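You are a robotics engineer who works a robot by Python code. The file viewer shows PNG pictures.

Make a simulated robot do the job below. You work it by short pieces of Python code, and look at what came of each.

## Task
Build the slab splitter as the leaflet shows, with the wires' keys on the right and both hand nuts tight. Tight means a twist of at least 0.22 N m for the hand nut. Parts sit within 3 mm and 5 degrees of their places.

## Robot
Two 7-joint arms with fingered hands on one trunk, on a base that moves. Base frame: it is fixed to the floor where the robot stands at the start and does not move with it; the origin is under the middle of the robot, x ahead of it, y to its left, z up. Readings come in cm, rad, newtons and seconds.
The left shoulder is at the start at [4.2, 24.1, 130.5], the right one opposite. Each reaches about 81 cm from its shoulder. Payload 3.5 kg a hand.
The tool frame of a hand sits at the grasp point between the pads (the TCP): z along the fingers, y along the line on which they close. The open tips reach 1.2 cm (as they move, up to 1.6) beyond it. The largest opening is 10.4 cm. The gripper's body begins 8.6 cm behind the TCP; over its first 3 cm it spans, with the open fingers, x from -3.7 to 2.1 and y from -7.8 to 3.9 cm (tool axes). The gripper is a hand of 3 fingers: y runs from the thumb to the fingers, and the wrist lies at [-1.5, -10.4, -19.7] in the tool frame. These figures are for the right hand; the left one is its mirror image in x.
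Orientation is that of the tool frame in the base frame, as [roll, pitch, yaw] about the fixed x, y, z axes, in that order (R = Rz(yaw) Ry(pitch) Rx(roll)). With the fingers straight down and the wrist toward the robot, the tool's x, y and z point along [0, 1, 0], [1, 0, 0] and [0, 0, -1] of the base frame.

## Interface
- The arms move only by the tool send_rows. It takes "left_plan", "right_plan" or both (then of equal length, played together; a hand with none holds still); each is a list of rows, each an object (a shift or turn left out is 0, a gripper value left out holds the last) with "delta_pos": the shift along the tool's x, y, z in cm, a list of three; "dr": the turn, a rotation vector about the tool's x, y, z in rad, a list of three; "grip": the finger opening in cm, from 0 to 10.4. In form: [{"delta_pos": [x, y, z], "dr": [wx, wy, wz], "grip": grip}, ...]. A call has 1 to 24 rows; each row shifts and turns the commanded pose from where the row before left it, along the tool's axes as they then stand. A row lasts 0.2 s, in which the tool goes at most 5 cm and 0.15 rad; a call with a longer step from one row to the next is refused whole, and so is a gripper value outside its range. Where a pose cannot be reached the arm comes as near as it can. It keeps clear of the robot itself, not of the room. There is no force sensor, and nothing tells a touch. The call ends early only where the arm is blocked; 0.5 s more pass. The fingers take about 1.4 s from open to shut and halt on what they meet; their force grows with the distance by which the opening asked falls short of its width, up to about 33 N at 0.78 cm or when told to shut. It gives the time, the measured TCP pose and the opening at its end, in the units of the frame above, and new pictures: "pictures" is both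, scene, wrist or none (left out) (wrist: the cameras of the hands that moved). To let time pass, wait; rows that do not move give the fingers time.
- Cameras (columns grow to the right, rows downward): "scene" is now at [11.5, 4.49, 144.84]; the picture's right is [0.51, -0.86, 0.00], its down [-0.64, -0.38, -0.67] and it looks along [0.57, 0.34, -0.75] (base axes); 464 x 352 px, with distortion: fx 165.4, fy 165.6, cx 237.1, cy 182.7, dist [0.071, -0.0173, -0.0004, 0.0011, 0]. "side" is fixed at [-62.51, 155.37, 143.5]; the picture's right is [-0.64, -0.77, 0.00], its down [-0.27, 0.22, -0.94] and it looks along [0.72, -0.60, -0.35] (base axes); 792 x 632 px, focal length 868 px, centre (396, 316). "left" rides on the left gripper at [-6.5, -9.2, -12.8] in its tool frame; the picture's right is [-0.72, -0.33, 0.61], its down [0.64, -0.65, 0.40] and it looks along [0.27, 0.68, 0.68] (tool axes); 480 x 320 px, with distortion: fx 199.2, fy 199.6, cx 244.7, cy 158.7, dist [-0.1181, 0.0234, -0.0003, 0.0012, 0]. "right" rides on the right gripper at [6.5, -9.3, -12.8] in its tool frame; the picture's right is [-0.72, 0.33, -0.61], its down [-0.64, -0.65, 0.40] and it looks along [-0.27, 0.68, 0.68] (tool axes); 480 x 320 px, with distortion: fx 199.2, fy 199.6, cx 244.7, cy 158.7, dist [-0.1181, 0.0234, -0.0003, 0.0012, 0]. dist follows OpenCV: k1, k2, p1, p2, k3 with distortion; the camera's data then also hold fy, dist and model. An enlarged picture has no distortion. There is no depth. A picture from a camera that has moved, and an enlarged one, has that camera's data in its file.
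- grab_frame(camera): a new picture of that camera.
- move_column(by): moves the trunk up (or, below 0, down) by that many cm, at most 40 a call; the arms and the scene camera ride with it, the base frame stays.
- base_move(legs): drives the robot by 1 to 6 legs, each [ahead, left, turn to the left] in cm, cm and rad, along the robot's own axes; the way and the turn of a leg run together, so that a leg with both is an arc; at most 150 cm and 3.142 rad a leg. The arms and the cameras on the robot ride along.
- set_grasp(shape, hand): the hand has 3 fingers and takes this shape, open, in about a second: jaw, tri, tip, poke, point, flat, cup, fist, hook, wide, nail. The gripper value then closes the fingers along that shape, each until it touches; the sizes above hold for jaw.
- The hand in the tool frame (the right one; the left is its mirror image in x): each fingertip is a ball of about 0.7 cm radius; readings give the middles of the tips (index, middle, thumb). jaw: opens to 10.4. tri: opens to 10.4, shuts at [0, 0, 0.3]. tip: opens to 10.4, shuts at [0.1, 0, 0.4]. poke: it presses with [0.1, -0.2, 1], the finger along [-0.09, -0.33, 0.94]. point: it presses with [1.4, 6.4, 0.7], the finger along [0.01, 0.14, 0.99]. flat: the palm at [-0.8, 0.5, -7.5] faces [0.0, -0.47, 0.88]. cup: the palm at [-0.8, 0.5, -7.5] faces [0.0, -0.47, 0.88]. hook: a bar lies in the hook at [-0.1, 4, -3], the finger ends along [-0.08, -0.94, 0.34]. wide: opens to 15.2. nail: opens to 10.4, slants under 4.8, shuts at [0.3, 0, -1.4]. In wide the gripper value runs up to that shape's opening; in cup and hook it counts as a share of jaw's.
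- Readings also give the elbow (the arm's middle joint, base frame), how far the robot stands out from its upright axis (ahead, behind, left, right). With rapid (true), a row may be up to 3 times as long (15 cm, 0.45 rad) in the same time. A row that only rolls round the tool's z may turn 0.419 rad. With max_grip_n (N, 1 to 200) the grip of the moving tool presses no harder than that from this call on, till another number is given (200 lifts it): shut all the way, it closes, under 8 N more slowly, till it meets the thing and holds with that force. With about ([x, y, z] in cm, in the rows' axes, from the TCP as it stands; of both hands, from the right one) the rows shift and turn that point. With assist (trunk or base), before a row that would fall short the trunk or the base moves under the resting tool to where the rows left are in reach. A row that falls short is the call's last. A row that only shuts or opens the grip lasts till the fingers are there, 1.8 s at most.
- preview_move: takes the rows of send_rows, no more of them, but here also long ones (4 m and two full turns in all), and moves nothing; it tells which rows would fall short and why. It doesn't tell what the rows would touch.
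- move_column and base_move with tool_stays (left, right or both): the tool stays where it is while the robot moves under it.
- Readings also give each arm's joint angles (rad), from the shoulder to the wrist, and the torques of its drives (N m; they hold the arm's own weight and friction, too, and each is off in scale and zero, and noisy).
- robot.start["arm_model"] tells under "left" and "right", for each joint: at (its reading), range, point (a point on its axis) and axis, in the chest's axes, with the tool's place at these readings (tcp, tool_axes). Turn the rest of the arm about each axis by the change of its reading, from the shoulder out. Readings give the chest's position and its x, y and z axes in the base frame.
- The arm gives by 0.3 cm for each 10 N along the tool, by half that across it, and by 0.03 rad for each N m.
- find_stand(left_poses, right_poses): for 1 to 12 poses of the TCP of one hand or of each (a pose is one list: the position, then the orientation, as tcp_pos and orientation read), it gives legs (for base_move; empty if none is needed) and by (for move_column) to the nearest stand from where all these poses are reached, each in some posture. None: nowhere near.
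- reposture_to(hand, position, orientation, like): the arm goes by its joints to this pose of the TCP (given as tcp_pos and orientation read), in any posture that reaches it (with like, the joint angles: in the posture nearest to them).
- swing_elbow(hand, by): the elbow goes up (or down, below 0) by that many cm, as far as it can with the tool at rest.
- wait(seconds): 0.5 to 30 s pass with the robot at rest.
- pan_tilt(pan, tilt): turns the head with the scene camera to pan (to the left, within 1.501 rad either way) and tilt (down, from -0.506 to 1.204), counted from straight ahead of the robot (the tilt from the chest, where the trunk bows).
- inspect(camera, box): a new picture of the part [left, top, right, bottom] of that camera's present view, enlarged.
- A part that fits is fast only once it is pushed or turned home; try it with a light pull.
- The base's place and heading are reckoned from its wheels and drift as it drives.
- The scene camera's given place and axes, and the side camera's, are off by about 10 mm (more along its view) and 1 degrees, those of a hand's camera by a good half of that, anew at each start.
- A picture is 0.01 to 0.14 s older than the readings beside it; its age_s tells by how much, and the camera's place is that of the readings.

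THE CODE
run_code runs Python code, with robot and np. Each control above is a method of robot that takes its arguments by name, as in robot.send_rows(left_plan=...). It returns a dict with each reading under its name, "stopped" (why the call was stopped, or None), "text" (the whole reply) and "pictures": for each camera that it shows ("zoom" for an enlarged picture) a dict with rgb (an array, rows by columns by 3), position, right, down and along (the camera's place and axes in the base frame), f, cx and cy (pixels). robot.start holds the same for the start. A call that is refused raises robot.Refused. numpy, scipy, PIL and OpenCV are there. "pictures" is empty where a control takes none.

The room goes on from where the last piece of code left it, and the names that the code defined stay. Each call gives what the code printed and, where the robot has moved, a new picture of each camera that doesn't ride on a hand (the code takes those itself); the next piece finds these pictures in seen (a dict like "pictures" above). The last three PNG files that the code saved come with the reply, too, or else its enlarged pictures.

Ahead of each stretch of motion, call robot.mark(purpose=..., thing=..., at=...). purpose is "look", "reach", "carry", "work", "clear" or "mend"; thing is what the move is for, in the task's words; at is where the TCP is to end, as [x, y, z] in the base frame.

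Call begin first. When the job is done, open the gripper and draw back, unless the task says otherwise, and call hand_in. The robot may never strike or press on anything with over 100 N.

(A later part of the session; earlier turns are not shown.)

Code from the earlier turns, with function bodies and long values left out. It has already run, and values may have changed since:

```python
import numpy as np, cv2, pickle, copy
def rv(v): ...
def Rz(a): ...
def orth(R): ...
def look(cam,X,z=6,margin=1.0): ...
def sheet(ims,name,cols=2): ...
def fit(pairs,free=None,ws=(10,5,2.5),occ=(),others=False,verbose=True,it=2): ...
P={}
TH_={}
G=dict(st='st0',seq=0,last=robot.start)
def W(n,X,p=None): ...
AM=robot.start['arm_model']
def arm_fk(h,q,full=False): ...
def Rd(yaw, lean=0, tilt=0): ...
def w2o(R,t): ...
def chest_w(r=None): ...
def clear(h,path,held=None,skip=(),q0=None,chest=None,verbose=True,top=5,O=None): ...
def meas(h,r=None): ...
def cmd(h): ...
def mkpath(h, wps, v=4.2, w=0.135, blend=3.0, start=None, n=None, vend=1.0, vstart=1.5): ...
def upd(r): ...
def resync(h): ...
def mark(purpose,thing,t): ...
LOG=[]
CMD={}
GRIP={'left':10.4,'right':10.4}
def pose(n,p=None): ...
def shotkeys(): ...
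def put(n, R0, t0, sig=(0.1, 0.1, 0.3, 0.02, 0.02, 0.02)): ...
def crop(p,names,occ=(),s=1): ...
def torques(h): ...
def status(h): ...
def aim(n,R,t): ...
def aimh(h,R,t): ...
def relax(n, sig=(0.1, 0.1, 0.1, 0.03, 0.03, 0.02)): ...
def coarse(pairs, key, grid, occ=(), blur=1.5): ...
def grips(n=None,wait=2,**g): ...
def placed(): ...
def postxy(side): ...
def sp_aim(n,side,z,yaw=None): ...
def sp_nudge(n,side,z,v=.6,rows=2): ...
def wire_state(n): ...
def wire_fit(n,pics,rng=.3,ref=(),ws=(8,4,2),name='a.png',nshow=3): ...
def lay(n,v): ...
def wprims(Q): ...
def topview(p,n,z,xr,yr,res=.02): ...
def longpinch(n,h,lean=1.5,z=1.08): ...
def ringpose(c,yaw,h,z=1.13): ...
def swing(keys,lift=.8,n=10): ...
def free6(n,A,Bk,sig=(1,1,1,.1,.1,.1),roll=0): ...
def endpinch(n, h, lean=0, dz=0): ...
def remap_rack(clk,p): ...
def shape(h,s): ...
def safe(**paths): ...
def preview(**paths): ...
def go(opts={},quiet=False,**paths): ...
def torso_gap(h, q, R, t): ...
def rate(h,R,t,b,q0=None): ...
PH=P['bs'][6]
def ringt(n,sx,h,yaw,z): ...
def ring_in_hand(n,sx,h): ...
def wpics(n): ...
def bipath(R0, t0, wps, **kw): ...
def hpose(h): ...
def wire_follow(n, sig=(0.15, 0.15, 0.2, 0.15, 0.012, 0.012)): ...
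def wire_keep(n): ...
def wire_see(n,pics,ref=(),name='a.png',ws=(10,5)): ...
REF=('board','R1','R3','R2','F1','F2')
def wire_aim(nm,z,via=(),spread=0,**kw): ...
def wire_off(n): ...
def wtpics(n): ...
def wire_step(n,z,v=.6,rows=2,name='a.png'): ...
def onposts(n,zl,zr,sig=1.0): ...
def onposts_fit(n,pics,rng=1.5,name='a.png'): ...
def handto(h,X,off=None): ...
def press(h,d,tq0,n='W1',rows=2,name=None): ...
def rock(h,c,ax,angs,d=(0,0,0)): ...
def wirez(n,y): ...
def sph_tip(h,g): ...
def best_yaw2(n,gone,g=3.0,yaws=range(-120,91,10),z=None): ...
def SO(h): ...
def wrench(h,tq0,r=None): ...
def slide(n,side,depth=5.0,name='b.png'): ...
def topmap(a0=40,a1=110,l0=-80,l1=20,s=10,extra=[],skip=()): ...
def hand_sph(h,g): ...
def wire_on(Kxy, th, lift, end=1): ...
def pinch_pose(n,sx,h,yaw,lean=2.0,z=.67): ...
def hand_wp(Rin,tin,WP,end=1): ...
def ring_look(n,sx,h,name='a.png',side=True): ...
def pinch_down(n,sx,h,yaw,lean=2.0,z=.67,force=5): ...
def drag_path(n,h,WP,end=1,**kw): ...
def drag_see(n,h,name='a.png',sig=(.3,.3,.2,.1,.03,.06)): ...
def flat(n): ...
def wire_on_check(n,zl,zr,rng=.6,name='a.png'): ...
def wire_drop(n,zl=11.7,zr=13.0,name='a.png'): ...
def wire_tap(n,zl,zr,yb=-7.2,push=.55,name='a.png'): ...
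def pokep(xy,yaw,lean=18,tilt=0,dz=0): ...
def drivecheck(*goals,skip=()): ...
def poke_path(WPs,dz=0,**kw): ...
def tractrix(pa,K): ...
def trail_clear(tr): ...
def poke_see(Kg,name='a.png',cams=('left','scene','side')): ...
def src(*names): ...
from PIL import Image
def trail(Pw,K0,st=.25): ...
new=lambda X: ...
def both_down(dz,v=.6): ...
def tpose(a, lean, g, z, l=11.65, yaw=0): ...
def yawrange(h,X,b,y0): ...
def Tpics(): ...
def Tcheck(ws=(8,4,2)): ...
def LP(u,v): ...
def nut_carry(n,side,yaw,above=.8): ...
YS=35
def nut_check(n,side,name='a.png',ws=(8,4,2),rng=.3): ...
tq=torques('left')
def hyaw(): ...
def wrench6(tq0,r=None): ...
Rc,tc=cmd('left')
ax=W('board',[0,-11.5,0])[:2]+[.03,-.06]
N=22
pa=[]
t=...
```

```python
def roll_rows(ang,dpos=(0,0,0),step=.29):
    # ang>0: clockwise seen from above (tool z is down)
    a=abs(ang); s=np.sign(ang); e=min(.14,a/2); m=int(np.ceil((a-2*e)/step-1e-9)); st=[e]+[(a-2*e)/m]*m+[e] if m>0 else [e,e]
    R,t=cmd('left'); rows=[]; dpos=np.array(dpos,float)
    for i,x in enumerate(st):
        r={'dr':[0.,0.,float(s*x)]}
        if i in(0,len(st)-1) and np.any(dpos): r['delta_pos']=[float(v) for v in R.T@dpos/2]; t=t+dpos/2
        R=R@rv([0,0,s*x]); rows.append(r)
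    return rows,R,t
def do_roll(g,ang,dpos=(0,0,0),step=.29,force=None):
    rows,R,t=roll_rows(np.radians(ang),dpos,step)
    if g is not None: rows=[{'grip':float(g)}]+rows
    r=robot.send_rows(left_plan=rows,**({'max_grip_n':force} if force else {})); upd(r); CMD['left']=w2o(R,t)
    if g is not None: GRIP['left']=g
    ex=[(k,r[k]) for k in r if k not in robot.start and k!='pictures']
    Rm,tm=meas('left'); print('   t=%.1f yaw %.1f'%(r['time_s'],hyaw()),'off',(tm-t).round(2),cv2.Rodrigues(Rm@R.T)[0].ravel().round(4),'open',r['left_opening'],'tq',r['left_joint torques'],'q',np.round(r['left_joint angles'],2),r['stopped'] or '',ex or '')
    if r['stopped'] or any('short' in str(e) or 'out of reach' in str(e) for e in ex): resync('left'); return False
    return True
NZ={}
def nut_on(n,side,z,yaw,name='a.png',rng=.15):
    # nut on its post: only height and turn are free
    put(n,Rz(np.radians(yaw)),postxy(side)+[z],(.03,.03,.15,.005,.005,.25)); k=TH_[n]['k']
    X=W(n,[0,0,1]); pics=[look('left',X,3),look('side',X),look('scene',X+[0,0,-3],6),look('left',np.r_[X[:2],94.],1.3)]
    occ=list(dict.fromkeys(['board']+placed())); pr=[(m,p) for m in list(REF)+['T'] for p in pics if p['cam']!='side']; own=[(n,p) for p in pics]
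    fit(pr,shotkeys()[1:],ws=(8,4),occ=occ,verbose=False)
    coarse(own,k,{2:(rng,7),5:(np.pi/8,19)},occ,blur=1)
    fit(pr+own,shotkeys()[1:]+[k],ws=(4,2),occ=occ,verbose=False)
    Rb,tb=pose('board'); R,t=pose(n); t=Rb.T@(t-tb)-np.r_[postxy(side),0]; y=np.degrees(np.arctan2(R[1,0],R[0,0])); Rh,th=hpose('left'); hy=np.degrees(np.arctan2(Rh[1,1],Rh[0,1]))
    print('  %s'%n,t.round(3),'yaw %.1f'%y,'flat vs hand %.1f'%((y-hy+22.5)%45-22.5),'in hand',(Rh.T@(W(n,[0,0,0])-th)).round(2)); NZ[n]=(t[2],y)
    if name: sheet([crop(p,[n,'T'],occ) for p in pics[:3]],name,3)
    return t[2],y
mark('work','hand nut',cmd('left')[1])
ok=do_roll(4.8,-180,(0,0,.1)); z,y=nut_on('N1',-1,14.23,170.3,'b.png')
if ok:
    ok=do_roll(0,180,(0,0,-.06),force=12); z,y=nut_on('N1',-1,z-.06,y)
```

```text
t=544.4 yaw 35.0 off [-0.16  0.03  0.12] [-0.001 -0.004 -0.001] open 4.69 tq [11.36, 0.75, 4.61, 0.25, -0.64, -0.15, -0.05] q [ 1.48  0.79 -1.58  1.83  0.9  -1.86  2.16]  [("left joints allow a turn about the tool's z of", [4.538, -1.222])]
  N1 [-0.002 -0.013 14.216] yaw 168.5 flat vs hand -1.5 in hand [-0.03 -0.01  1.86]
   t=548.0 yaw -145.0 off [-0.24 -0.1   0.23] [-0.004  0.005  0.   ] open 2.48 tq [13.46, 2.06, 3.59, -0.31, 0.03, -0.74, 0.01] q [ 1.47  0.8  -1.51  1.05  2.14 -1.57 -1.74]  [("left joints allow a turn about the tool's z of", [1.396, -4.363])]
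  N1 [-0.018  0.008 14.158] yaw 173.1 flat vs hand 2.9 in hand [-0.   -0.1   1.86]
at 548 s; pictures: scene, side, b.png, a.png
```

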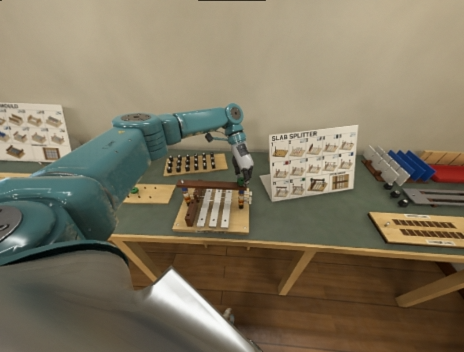

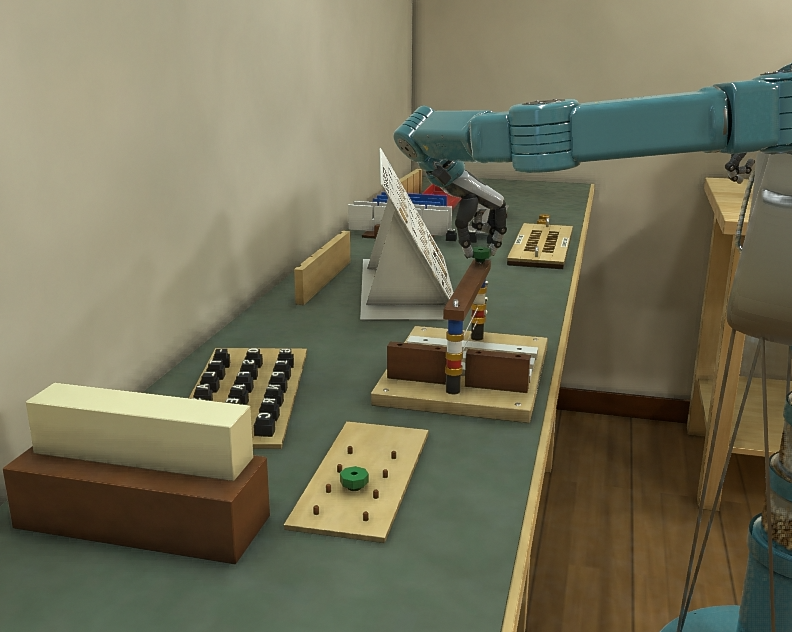

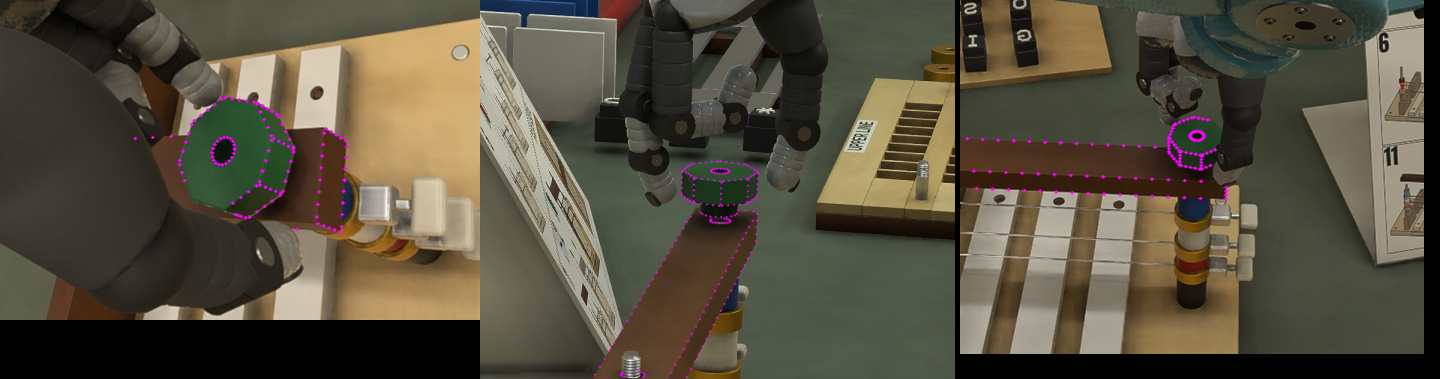

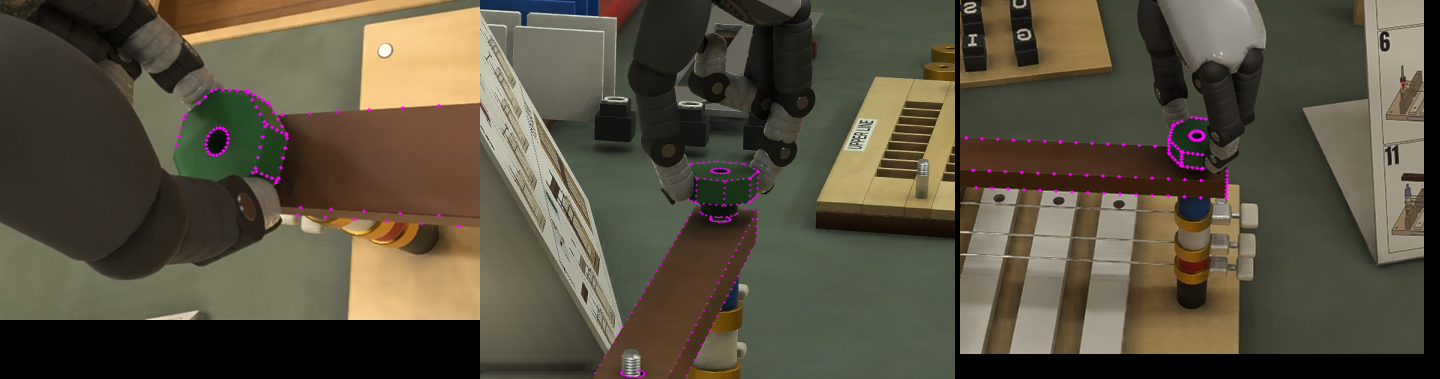

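```python
for r in LOG[-4:]: print(r['left_opening'],r['left_fingertips'],r['left_joint torques'])
print(wrench6(np.array(LOG[-3]['left_joint torques'])).round(2))
p=[look('left',W('N1',[0,0,1.4]),4),look('side',W('N1',[0,0,1.4]),6),look('scene',W('N1',[0,0,1.4]),6)]
im=cv2.resize(p[1]['rgb'][316-130:316+100,396-150:396+150],None,fx=2.4,fy=2.4,interpolation=cv2.INTER_CUBIC)
H_=np.zeros((560,1450,3),np.uint8); H_[:im.shape[0],:im.shape[1]]=im; H_[:480,725:1445]=cv2.resize(p[0]['rgb'],(720,480)); Image.fromarray(H_).save('a.png')
```

```text
2.99 [[0.14, 2.25, 0.42], [0.87, -0.18, -5.77], [0.1, -2.12, 0.29]] [10.74, 0.39, 3.6, 0.18, -0.35, -0.08, -0.07]
2.99 [[0.0, 2.06, 0.27], [0.87, -0.18, -5.77], [0.1, -2.19, 0.3]] [10.89, -0.18, 3.64, 1.44, 0.86, -0.46, -0.01]
4.69 [[-0.02, 3.09, 0.44], [0.91, -0.32, -4.66], [0.02, -3.16, 0.2]] [11.36, 0.75, 4.61, 0.25, -0.64, -0.15, -0.05]
2.48 [[0.02, 1.97, 0.38], [0.88, -0.33, -5.89], [0.02, -2.22, 0.27]] [13.46, 2.06, 3.59, -0.31, 0.03, -0.74, 0.01]
[-8.42 -2.   -4.09 -0.83 -0.75  0.49]
at 548 s; pictures: a.png
```

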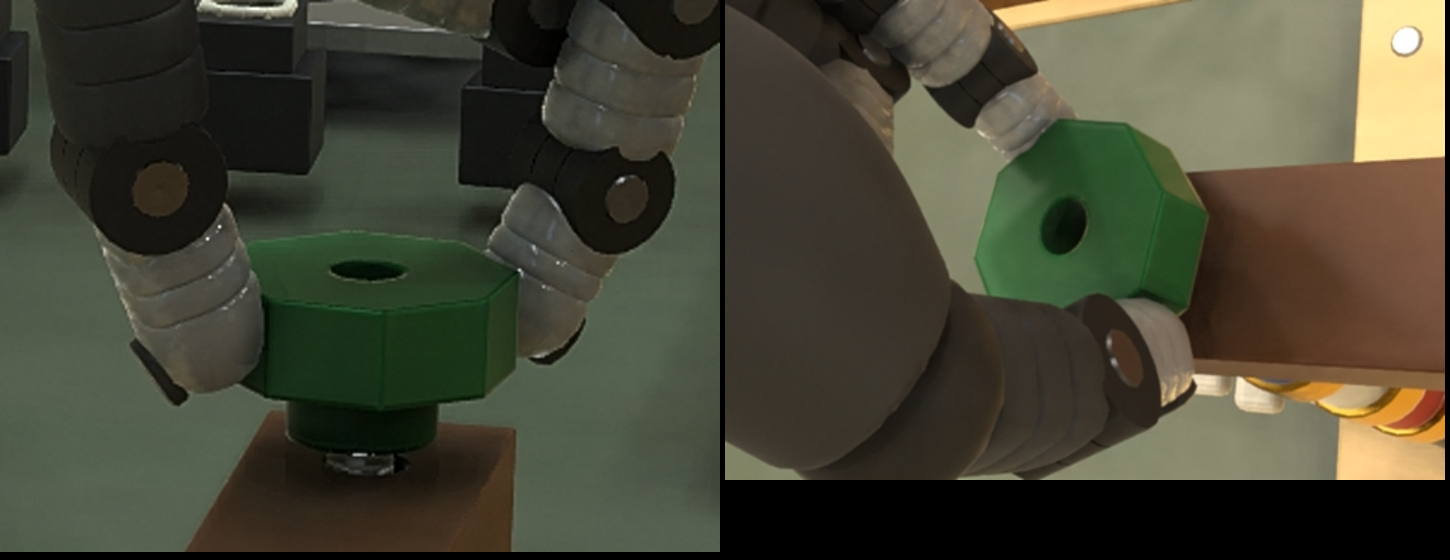

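```python
def stroke(n,side,back,ang,z,y,d=(0,0,0),name=None):
    if not do_roll(4.8,-back,d): return None
    if not do_roll(0,ang,(0,0,-.125*ang/360)): return None
    return nut_on(n,side,z-.125*ang/360,y,name)
mark('work','hand nut',cmd('left')[1])
res=stroke('N1',-1,180,225,z,y,(-.07,0,-.03),'a.png')
if res and G['last']['left_opening']>2:
    z,y=res; res=stroke('N1',-1,225,225,z,y,name='b.png')
    if res: z,y=res
```

```text
t=552.1 yaw 35.0 off [-0.2  -0.08  0.21] [-0.001 -0.001  0.004] open 4.76 tq [11.86, -0.03, 4.79, -0.01, -0.49, -0.35, -0.03] q [ 1.51  0.79 -1.62  1.83  0.93 -1.84  2.18]  [("left joints allow a turn about the tool's z of", [4.538, -1.222])]
   t=556.9 yaw 170.0 off [-0.16 -0.01  0.15] [-0.005  0.004  0.   ] open 2.68 tq [13.19, -0.48, 2.62, -0.39, 0.27, -0.55, -0.04] q [ 1.55  0.51 -1.67  0.74  2.02 -1.94 -2.48]  [("left joints allow a turn about the tool's z of", [0.698, -5.061])]
  N1 [-0.005  0.004 14.083] yaw 173.1 flat vs hand 3.1 in hand [-0.08 -0.17  1.8 ]
   t=561.6 yaw 35.0 off [-0.16  0.1  -0.07] [-0.002 -0.003  0.   ] open 4.77 tq [11.81, -0.48, 4.75, 0.13, -0.53, -0.21, -0.04] q [ 1.53  0.8  -1.66  1.83  0.94 -1.82  2.19]  [("left joints allow a turn about the tool's z of", [4.538, -1.047])]
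   t=566.2 yaw 170.0 off [-0.17 -0.09  0.09] [0.001 0.01  0.001] open 2.76 tq [14.47, 0.48, 2.17, -0.62, 0.06, -0.93, 0.02] q [ 1.55  0.5  -1.68  0.72  2.02 -1.95 -2.49]  [("left joints allow a turn about the tool's z of", [0.698, -5.061])]
  N1 [ 0.001 -0.011 13.998] yaw 175.0 flat vs hand 4.9 in hand [-0.08 -0.15  1.71]
at 566 s; pictures: scene, side, a.png, b.png
```

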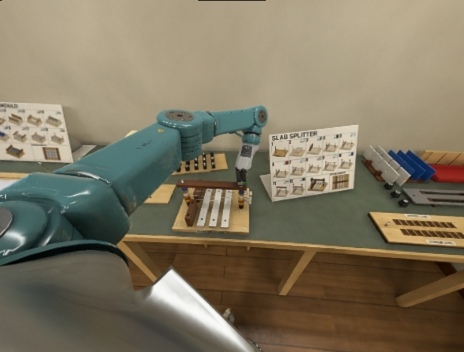

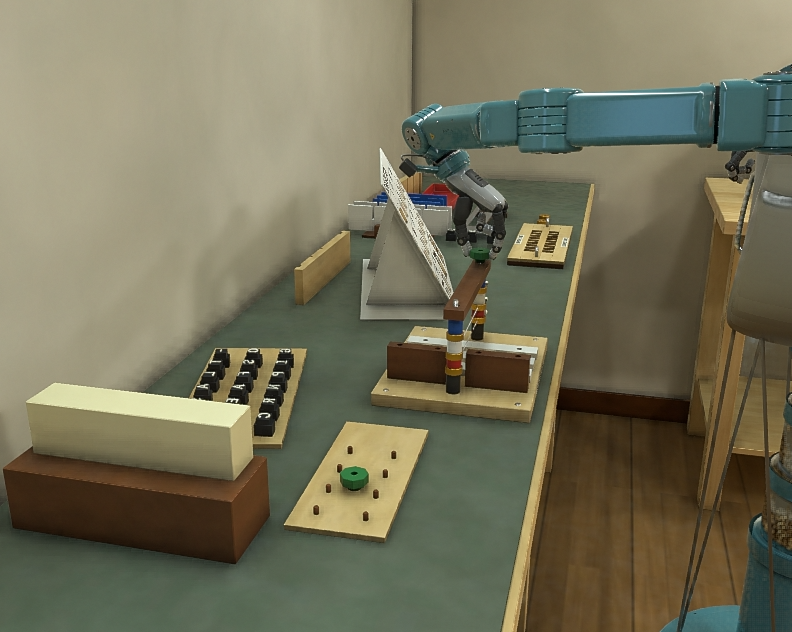

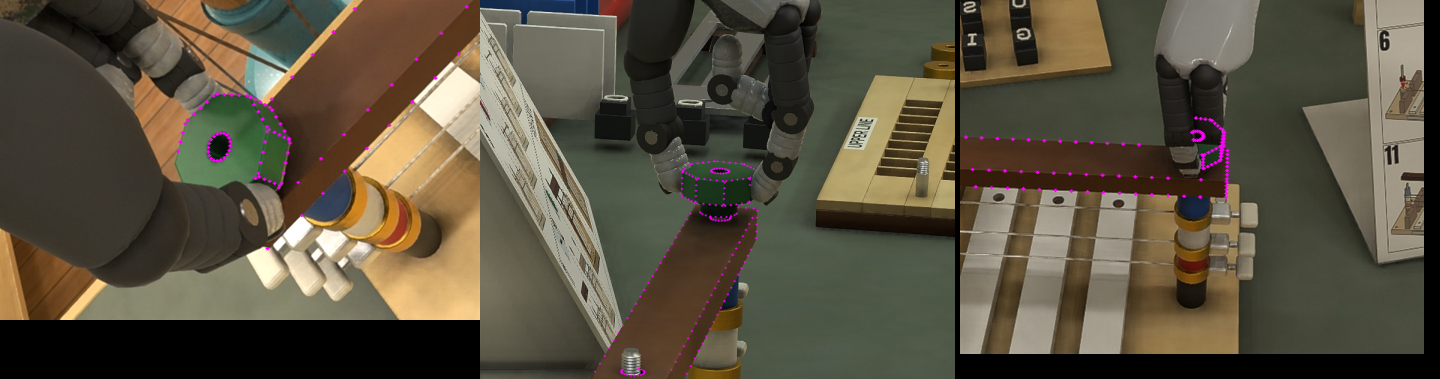

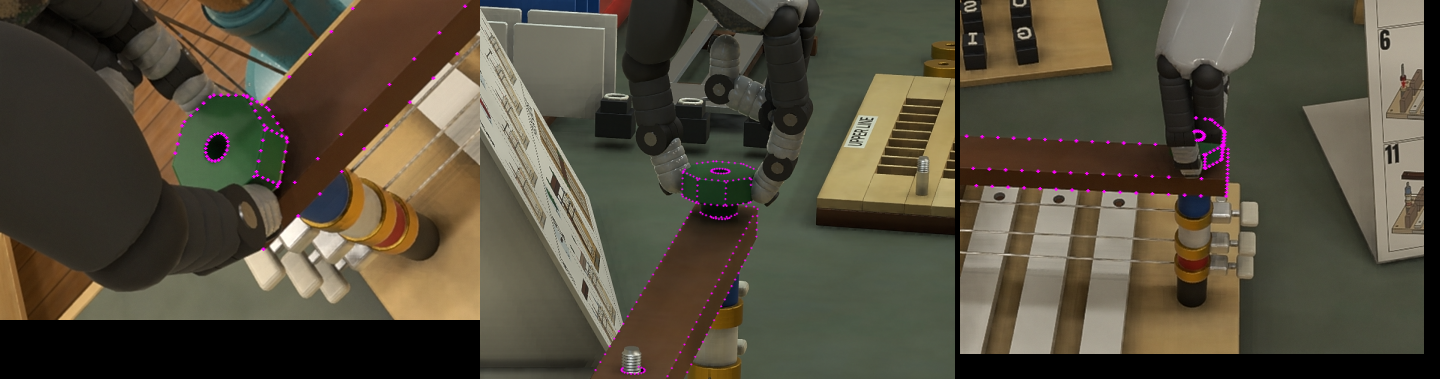

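```python
res=stroke('N1',-1,225,225,z,y,(0,0,.05),'a.png')
if res and res[0]>13.9:
    z,y=res; res=stroke('N1',-1,225,225,z,y,name='b.png')
if res: z,y=res
```

```text
t=571.0 yaw 35.0 off [-0.19  0.14  0.1 ] [ 0.004 -0.003 -0.   ] open 4.76 tq [12.01, -0.17, 5.05, 0.01, -0.44, -0.37, 0.02] q [ 1.56  0.78 -1.71  1.83  0.96 -1.8   2.21]  [("left joints allow a turn about the tool's z of", [4.538, -1.047])]
   t=575.7 yaw 170.0 off [-0.14 -0.09  0.13] [-0.012  0.006  0.005] open 2.84 tq [14.24, 0.04, 2.46, 0.28, 0.5, -1.11, 0.07] q [ 1.56  0.51 -1.7   0.74  2.05 -1.93 -2.48]  [("left joints allow a turn about the tool's z of", [0.698, -5.061])]
  N1 [-0.006 -0.001 13.917] yaw 174.1 flat vs hand 3.9 in hand [-0.08 -0.14  1.8 ]
   t=580.4 yaw 35.0 off [-0.06  0.12  0.24] [-0.002 -0.    -0.   ] open 4.78 tq [11.67, -0.73, 4.74, -0.05, -0.5, -0.33, -0.06] q [ 1.6   0.79 -1.75  1.83  0.99 -1.78  2.22]  [("left joints allow a turn about the tool's z of", [4.538, -1.047])]
   t=584.7 yaw 170.0 off [-0.09  0.01  0.09] [-0.004  0.007 -0.   ] open 2.75 tq [14.85, -0.53, 2.67, -0.19, 0.55, -0.77, -0.04] q [ 1.57  0.5  -1.74  0.73  2.07 -1.92 -2.5 ]  [("left joints allow a turn about the tool's z of", [0.698, -5.061])]
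  N1 [-0.01  -0.004 13.835] yaw 176.6 flat vs hand 6.5 in hand [-0.06 -0.11  1.84]
at 585 s; pictures: scene, side, a.png, b.png
```

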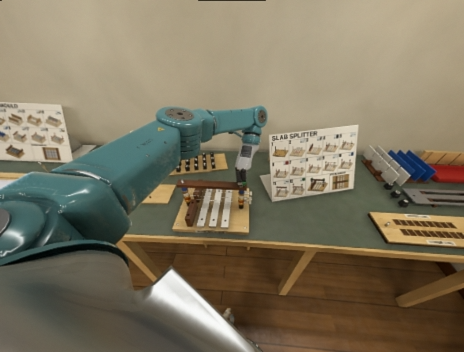

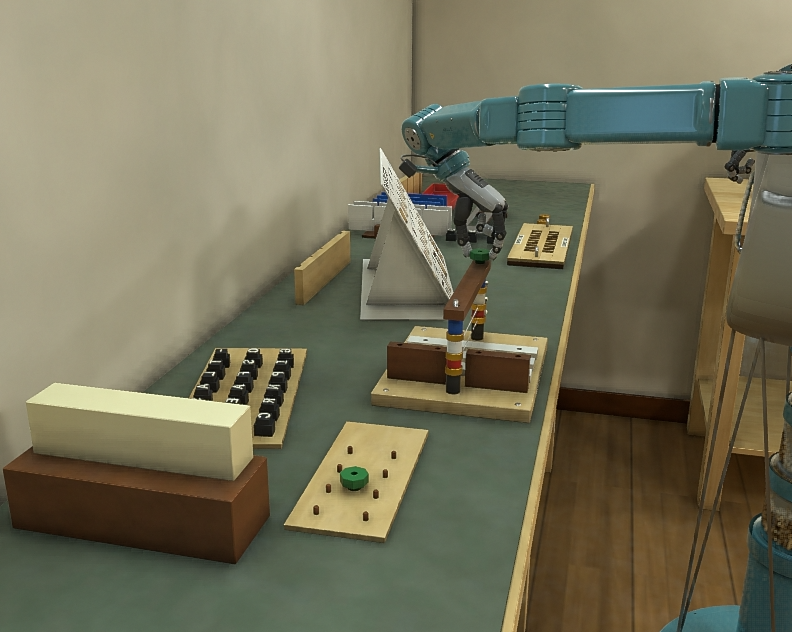

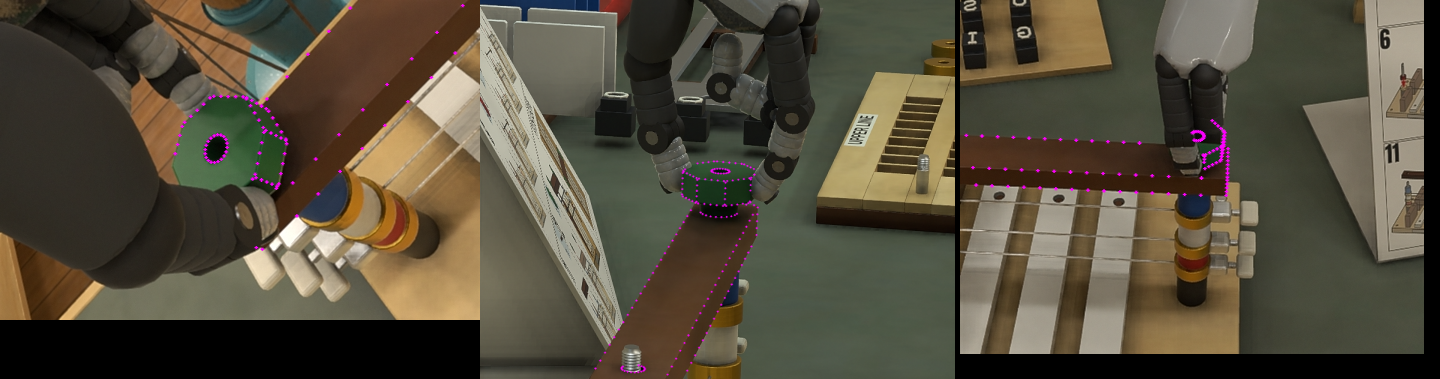

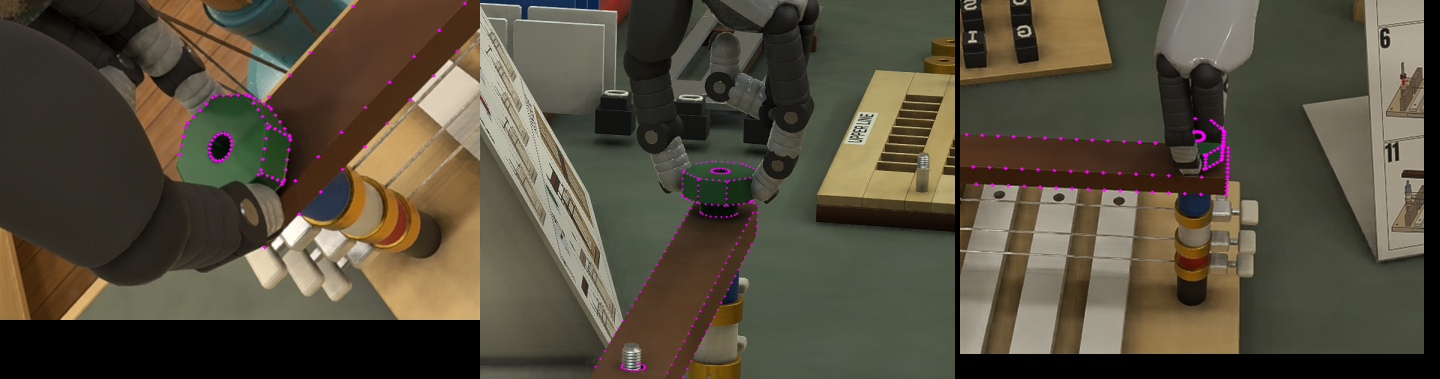

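```python
def link_frames(h,q):
    m=AM[h]; R=np.eye(3);t=np.zeros(3); o=[]
    for i in range(7):
        a=np.array(m['axis'][i]);a=a/np.linalg.norm(a); p=np.array(m['point'][i]); pw,aw=R@p+t,R@a
        Ri=rv(a*(q[i]-m['at'][i])); t=t+R@(p-Ri@p); R=R@Ri; o.append((pw,aw,R.copy()))
    return o
def greg(r,h='left'):
    q=r[h+'_joint angles']; F=link_frames(h,q); g=np.array(r['chest axes'])@np.array([0,0,1.]); Y=np.zeros((7,28))
    for j in range(7):
        for i in range(j+1):
            p,a,_=F[i]; u=np.cross(g,a)
            Y[i,4*j]=(F[j][0]-p)@u/100; Y[i,4*j+1:4*j+4]=u@F[j][2]/10
    return Y
L=[r for r in LOG if 'left_joint torques' in r]; Q_=np.array([r['left_joint angles'] for r in L]); TQ=np.array([r['left_joint torques'] for r in L])
sg=np.zeros_like(Q_)
for i in range(1,len(L)):
    d=Q_[i]-Q_[i-1]; sg[i]=np.where(abs(d)>.012,np.sign(d),sg[i-1])
YY=np.array([greg(r) for r in L]); print(len(L))
from scipy.optimize import least_squares
sd=np.array([.3,.3,.25,.2,.08,.08,.03])
def model(x,Y,s): return (Y@x[:28])*(1+x[28:35])+x[35:42]+x[42:49]*s
sol=least_squares(lambda x:np.r_[((model(x,YY,sg)-TQ)/sd).ravel(),x[28:35]/.05,x[:28]/100],np.zeros(49),loss='cauchy'); GX=sol.x
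res=model(GX,YY,sg)-TQ; print('mad',(1.48*np.median(abs(res),0)).round(3),'scale',GX[28:35].round(3),'zero',GX[35:42].round(2),'fric',GX[42:].round(3))
SDQ=np.maximum(1.48*np.median(abs(res),0),.02)
def load(r,s):
    d=(np.array(r['left_joint torques'])-model(GX,greg(r),s))/(1+GX[28:35]); Rt,tt,p,a=arm_fk('left',r['left_joint angles'],True); J=np.c_[np.cross(a,tt-p)/100,a]
    Rc=chest_w(r)[0]; J=-J@np.kron(np.eye(2),Rc.T); A_=np.vstack([J/SDQ[:,None],np.diag([1/15,1/15,1/15,1/.12,1/.12,1/2])]); C=np.linalg.inv(A_.T@A_); w=C@A_.T@np.r_[d/SDQ,np.zeros(6)]
    return w,np.sqrt(C[5,5])
for i in range(-19,0): w,e=load(L[i],sg[i]); print(L[i]['time_s'],L[i]['left_opening'],w.round(2),round(e,3))
```

```text
272
mad [0.305 0.395 0.144 0.204 0.065 0.086 0.037] scale [-0.037 -0.019  0.064 -0.013  0.002  0.029  0.001] zero [ 0.28 -0.39 -0.96 -0.05 -0.02  0.05 -0.05] fric [ 0.048  0.034  0.007 -0.02   0.005 -0.006 -0.002]
524.7 10.27 [ 0.94  0.12 -0.78  0.03  0.    0.05] 0.082
526.2 4.28 [ 0.91  0.37 -0.8  -0.05  0.04 -0.03] 0.084
527.5 4.03 [ 0.32 -0.06  0.17  0.    0.11  0.02] 0.071
529.2 3.0 [ 0.03  0.06 -0.17 -0.02 -0.   -0.02] 0.071
533.1 3.0 [-0.44  0.68  0.32 -0.04 -0.03 -0.08] 0.074
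534.0 3.0 [-0.4   0.56 -0.15 -0.04 -0.04  0.02] 0.075
534.6 2.99 [-0.56  0.56 -0.08  0.08  0.01  0.04] 0.075
535.4 2.99 [-0.74 -0.3   3.66 -0.02 -0.    0.04] 0.076
540.3 2.99 [3.54 0.84 2.18 0.01 0.02 0.08] 0.07
544.4 4.69 [-0.88 -0.27  1.08  0.02 -0.02  0.07] 0.074
548.0 2.48 [-0.61 -3.54 -1.22 -0.04 -0.01  0.1 ] 0.07
552.1 4.76 [-0.12 -0.18 -0.12 -0.05 -0.08 -0.05] 0.073
556.9 2.68 [ 1.01 -0.22  1.51  0.02 -0.04  0.02] 0.06
561.6 4.77 [-0.09  0.39  0.24 -0.06 -0.03 -0.  ] 0.073
566.2 2.76 [ 0.53 -1.98 -0.58  0.02 -0.03  0.05] 0.06
571.0 4.76 [ 0.46 -0.01 -0.87 -0.02 -0.08 -0.1 ] 0.073
575.7 2.84 [ 3.24 -1.18 -0.93 -0.03  0.05  0.03] 0.06
580.4 4.78 [ 0.19  0.05  0.05 -0.07 -0.02  0.  ] 0.073
584.7 2.75 [ 1.71  0.08 -1.16  0.01 -0.    0.06] 0.06
at 585 s; pictures: none, as the robot has not moved
```

```python
def feel(n=5):
    rs=[G['last']]
    for i in range(n):
        r=robot.grab_frame(camera='left')
        if 'left_joint torques' in r: rs.append(r)
    T_=np.array([r['left_joint torques'] for r in rs]); u=np.unique(T_,axis=0); r=dict(G['last']); r['left_joint torques']=u.mean(0); w,e=load(r,np.zeros(7))
    print('   feel n=%d'%len(u),'F',w[:3].round(1),'twist %.3f +- %.3f'%(w[5],e/np.sqrt(len(u))),'tips',G['last']['left_fingertips'][::2]); return w[5]
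feel()
mark('work','hand nut',cmd('left')[1])
if do_roll(4.8,-219,(0,0,-.03)):
    feel()
    do_roll(0,80,(0,0,-.02),force=25); tw=feel(); z,y=nut_on('N1',-1,z-.03,y-80,'a.png')
```

```text
feel n=1 F [ 1.8  0.1 -1.1] twist 0.057 +- 0.060 tips [[-0.02, 2.0, 0.31], [-0.03, -2.18, 0.31]]
   t=589.3 yaw 29.0 off [-0.01 -0.09  0.21] [0.002 0.005 0.005] open 4.78 tq [11.42, -0.3, 4.96, -0.08, -0.52, -0.3, -0.06] q [ 1.61  0.81 -1.78  1.86  0.96 -1.72  2.15]  [("left joints allow a turn about the tool's z of", [4.538, -1.222])]
   feel n=1 F [ 0.1 -0.2 -0.4] twist 0.016 +- 0.073 tips [[-0.03, 3.08, 0.36], [0.03, -3.15, 0.3]]
   t=591.8 yaw -51.0 off [-0.03  0.08  0.14] [-0.005 -0.009 -0.008] open 2.6 tq [9.41, -2.54, 5.72, 2.15, 0.64, 1.24, 0.18] q [ 1.74  1.2  -1.93  1.94  1.14 -0.74  0.61]  [("left joints allow a turn about the tool's z of", [3.142, -2.618])]
   feel n=1 F [ 4.7  1.8 -1.7] twist 0.032 +- 0.079 tips [[-0.36, 2.04, 0.38], [-0.38, -2.14, 0.36]]
  N1 [-0.014 -0.02  13.805] yaw 88.0 flat vs hand 4.4 in hand [-0.21  0.05  1.87]
at 592 s; pictures: scene, side, a.png
```

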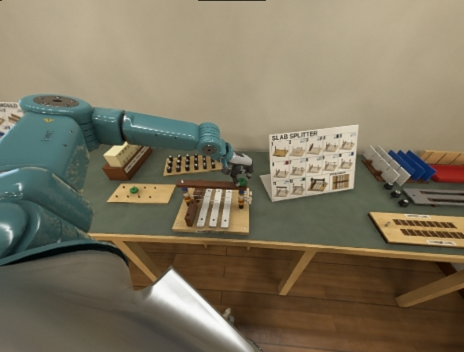

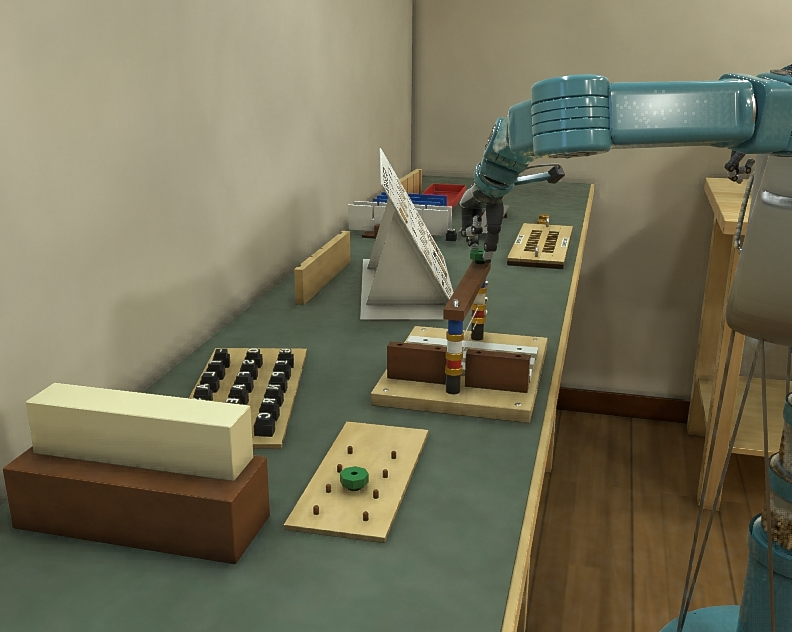

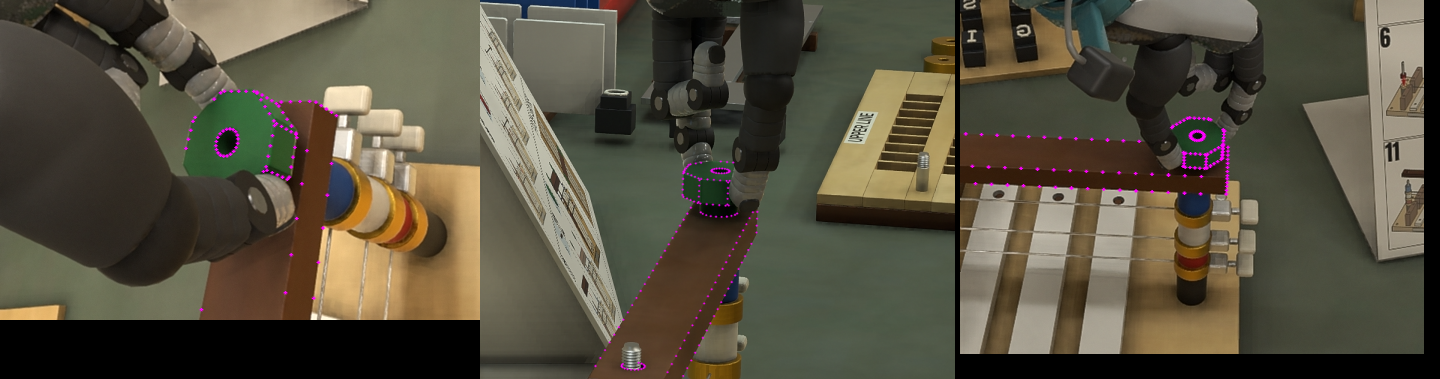

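```python
def feel(n=0):
    rs=[G['last']]
    for i in range(n): r=robot.wait(seconds=.5); rs.append(r)
    if n: G['last']=r
    u=np.unique(np.array([r['left_joint torques'] for r in rs]),axis=0); r=dict(G['last']); r['left_joint torques']=u.mean(0); w,e=load(r,np.zeros(7))
    print('   feel n=%d'%len(u),'F',w[:3].round(1),'twist %.3f +- %.3f'%(w[5],e/np.sqrt(len(u))),'tips',G['last']['left_fingertips'][::2]); return w[5]
for i in range(3):
    do_roll(None,25,step=.15); tw=feel(); z,y=nut_on('N1',-1,z-.005,y-20,'a.png',rng=.06)
    if tw>.17: break
```

```text
t=593.1 yaw -76.0 off [0.11 0.1  0.19] [-0.009 -0.008 -0.003] open 2.55 tq [9.26, -2.24, 5.67, 1.51, 0.9, 0.36, 0.08] q [ 1.7   1.18 -1.88  1.76  1.73 -0.69 -0.3 ]  [("left joints allow a turn about the tool's z of", [2.618, -2.967])]
   feel n=1 F [ 4.   0.6 -1.6] twist 0.143 +- 0.084 tips [[0.06, 2.16, 0.41], [-0.52, -1.95, 0.28]]
  N1 [-0.007 -0.034 13.788] yaw 77.2 flat vs hand 18.4 in hand [-0.16  0.09  1.86]
   t=594.5 yaw -101.0 off [0.06 0.02 0.06] [-0.006 -0.005 -0.006] open 2.74 tq [9.56, -0.49, 4.79, 0.85, 0.9, -0.64, 0.12] q [ 1.58  1.08 -1.74  1.51  2.11 -0.93 -1.01]  [("left joints allow a turn about the tool's z of", [2.269, -3.491])]
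   feel n=1 F [ 3.8 -1.6 -0.9] twist 0.082 +- 0.078 tips [[-0.51, 1.98, 0.36], [0.0, -2.12, 0.3]]
  N1 [-0.009 -0.004 13.79 ] yaw 73.4 flat vs hand -5.3 in hand [-0.12  0.    1.83]
   t=595.7 yaw -126.0 off [ 0.08 -0.08  0.17] [-0.007 -0.006 -0.004] open 2.59 tq [10.88, -0.25, 4.23, 0.78, 1.0, -1.16, 0.17] q [ 1.56  0.93 -1.7   1.25  2.24 -1.26 -1.49]  [("left joints allow a turn about the tool's z of", [1.745, -3.84])]
   feel n=1 F [ 4.6 -2.1 -1.3] twist 0.067 +- 0.073 tips [[0.06, 2.04, 0.33], [-0.84, -1.98, 0.28]]
  N1 [-0.019  0.001 13.792] yaw 71.0 flat vs hand 17.1 in hand [-0.19 -0.02  1.82]
at 596 s; pictures: scene, side, a.png
```

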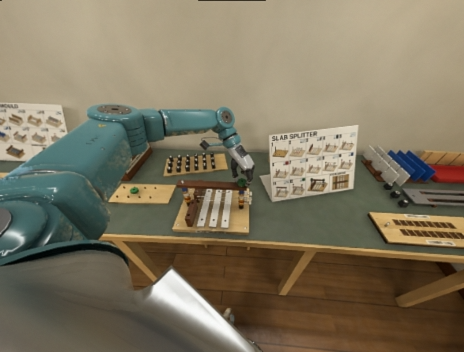

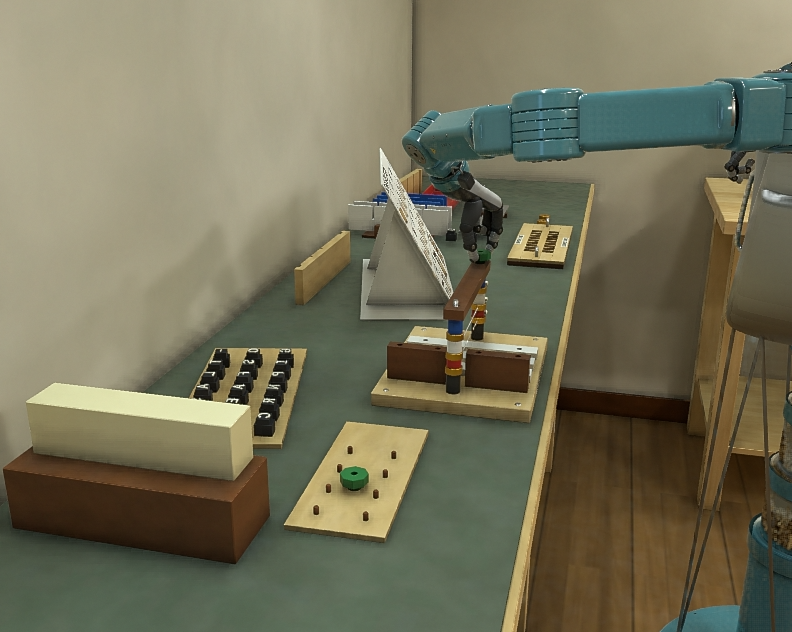

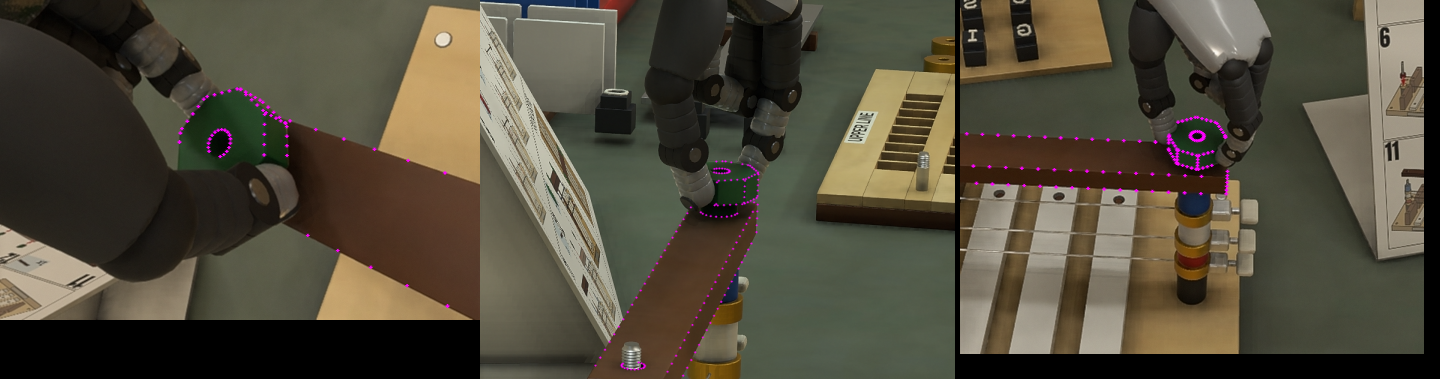

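```python
mark('work','hand nut',cmd('left')[1])
print(hyaw(),cmd('left')[1])
grips(200,wait=0,left=5.0)
Rc,tc=cmd('left'); YJ=71-90
pa=mkpath('left',[(Rd(-110),tc+[0,0,2.8]),(Rd(YJ),tc+[0,0,3.0])],v=3,w=.145,blend=1)
if safe(left=pa) and go(left=pa):
    shape('left','jaw')
    R=Rd(YJ); X=W('N1',[0,0,1.72])-R@np.array([.12,0,0]); Rh,th=aimh('left',R,X)
    pa=mkpath('left',[(Rh,th+[0,0,1.5],5.4),(Rh,th,4.6)],v=1.2,blend=.5,vend=.8); clear('left',pa,top=4); go(left=pa); feel()
    z,y=nut_on('N1',-1,z,y,'b.png',rng=.06)
    grips(200,wait=1,left=0); feel(); z,y=nut_on('N1',-1,z,y,'a.png',rng=.06)
```

```text
-126.00000000000007 [ 60.862  19.433 103.699]
  grip left 5.01 [[0.04, 3.12, 0.44], [0.8, -0.43, -4.81], [-0.13, -3.3, 0.26]] None
  left t=600.7 at [ 60.79  19.49 106.78] off [-0.07  0.06  0.08] [-0.002 -0.002  0.001] open 4.95 q [ 1.83  1.1  -1.94  2.06  0.91 -1.16  1.38]
  shape left jaw 9.61 [[-0.66, 5.41, 0.36], [1.13, 5.37, 0.43], [0.0, -5.9, 0.25]] None
left rows 3 ik err 0.00 limit (0.47, 4) q [ 1.55  1.1  -1.7   2.03  0.8  -1.2   1.35] elbow [ 47.  51. 128.] | [('N1', 0.5, 'thumb', 2), ('T', 1.0, 'index', 2), ('board', 2.1, 'thumb', 2), ('B1', 2.8, 'index', 2)]
  left t=602.7 at [ 60.7   19.38 103.61] off [-0.22  0.04 -0.02] [-0.001 -0.002 -0.004] open 5.47 q [ 1.75  1.08 -1.96  2.04  0.83 -1.12  1.43]
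   feel n=1 F [ 0.2 -0.2 -0.3] twist 0.017 +- 0.074 tips [[-0.65, 3.22, 0.41], [-0.01, -3.44, 0.36]]
  N1 [-0.008 -0.026 13.772] yaw 70.9 flat vs hand 0.0 in hand [0.05 0.03 1.68]
  grip left 2.34 [[-0.5, 2.1, 0.37], [1.05, 1.97, 0.38], [0.04, -1.96, 0.42]] None
   feel n=1 F [ 0.2  0.4 -1.3] twist 0.022 +- 0.074 tips [[-0.5, 2.1, 0.37], [0.04, -1.96, 0.42]]
  N1 [-0.009 -0.032 13.769] yaw 67.8 flat vs hand -3.0 in hand [0.04 0.04 1.68]
at 604 s; pictures: scene, side, b.png, a.png
```

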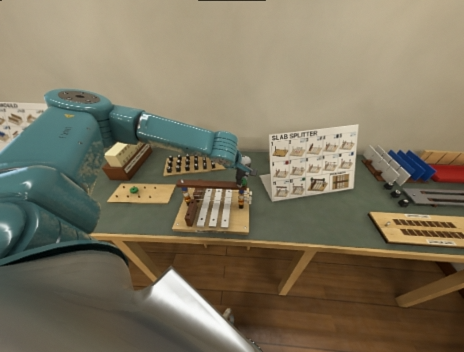

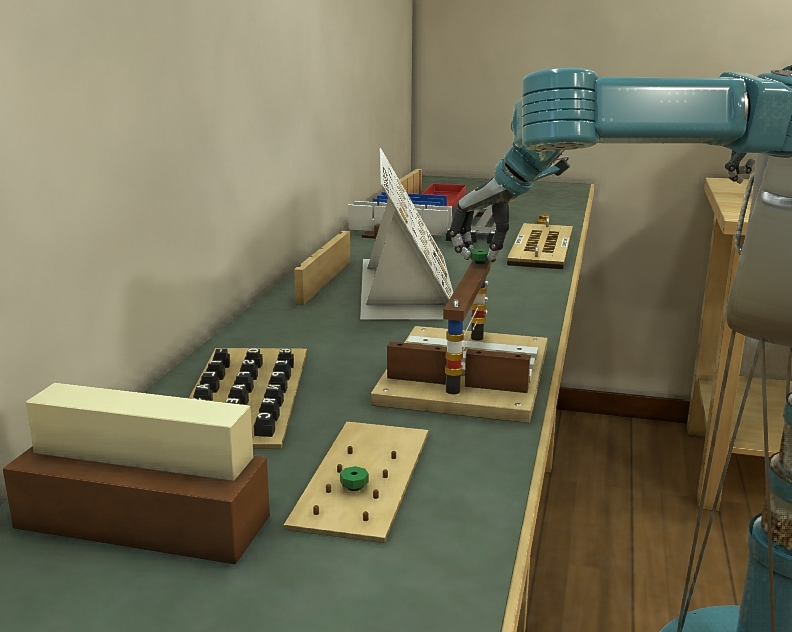

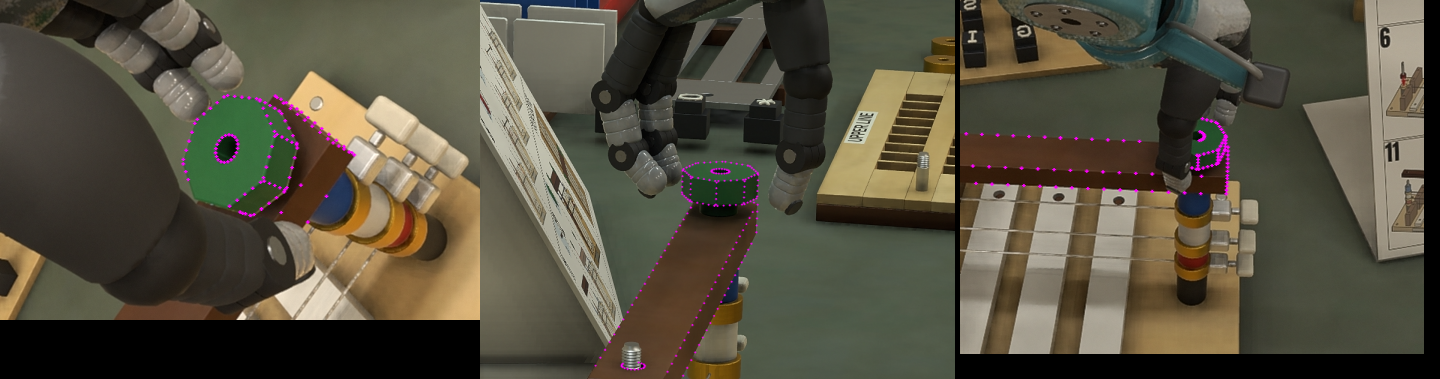

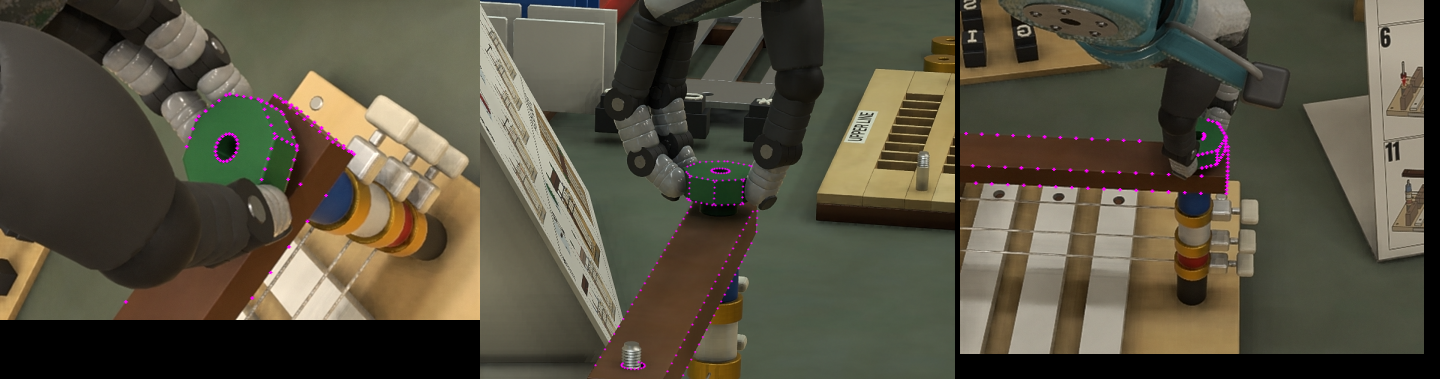

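```python
for i in range(3):
    do_roll(None,12,step=.15); tw=feel(1); z,y=nut_on('N1',-1,z,y-6,'a.png',rng=.04)
    if tw>.38: break
```

```text
t=605.2 yaw -30.9 off [-0.15  0.06  0.11] [-0.    -0.     0.002] open 2.3 tq [11.29, -1.82, 6.64, 0.17, -0.62, 0.98, 0.01] q [ 1.76  1.13 -1.96  2.02  0.88 -0.96  1.18]  [("left joints allow a turn about the tool's z of", [3.491, -2.269])]
   feel n=2 F [-0.5  2.1 -2.5] twist 0.086 +- 0.053 tips [[-0.43, 2.09, 0.37], [-0.1, -1.97, 0.27]]
  N1 [ 0.005 -0.036 13.765] yaw 59.4 flat vs hand 0.2 in hand [0.01 0.06 1.72]
   t=606.5 yaw -42.9 off [-0.25  0.12  0.  ] [ 0.002 -0.002 -0.   ] open 2.27 tq [11.27, -2.14, 7.03, 0.8, -0.33, 1.27, 0.0] q [ 1.78  1.16 -2.    1.97  1.01 -0.8   0.88]  [("left joints allow a turn about the tool's z of", [3.142, -2.443])]
   feel n=2 F [ 0.4  2.2 -3. ] twist 0.109 +- 0.054 tips [[-0.43, 2.09, 0.37], [-0.1, -1.97, 0.27]]
  N1 [-0.004 -0.037 13.767] yaw 47.9 flat vs hand 0.8 in hand [0.02 0.07 1.77]
   t=608.0 yaw -54.9 off [-0.27  0.23  0.1 ] [-0.003  0.     0.003] open 2.26 tq [11.8, -3.32, 7.45, -0.04, -0.17, 1.63, 0.01] q [ 1.79  1.18 -2.01  1.91  1.23 -0.68  0.5 ]  [("left joints allow a turn about the tool's z of", [2.967, -2.618])]
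   feel n=2 F [-1.1  3.4 -3. ] twist 0.126 +- 0.057 tips [[-0.43, 2.09, 0.37], [0.0, -2.08, 0.3]]
  N1 [-0.002 -0.037 13.763] yaw 34.8 flat vs hand -0.4 in hand [0.08 0.05 1.8 ]
at 608 s; pictures: scene, side, a.png
```

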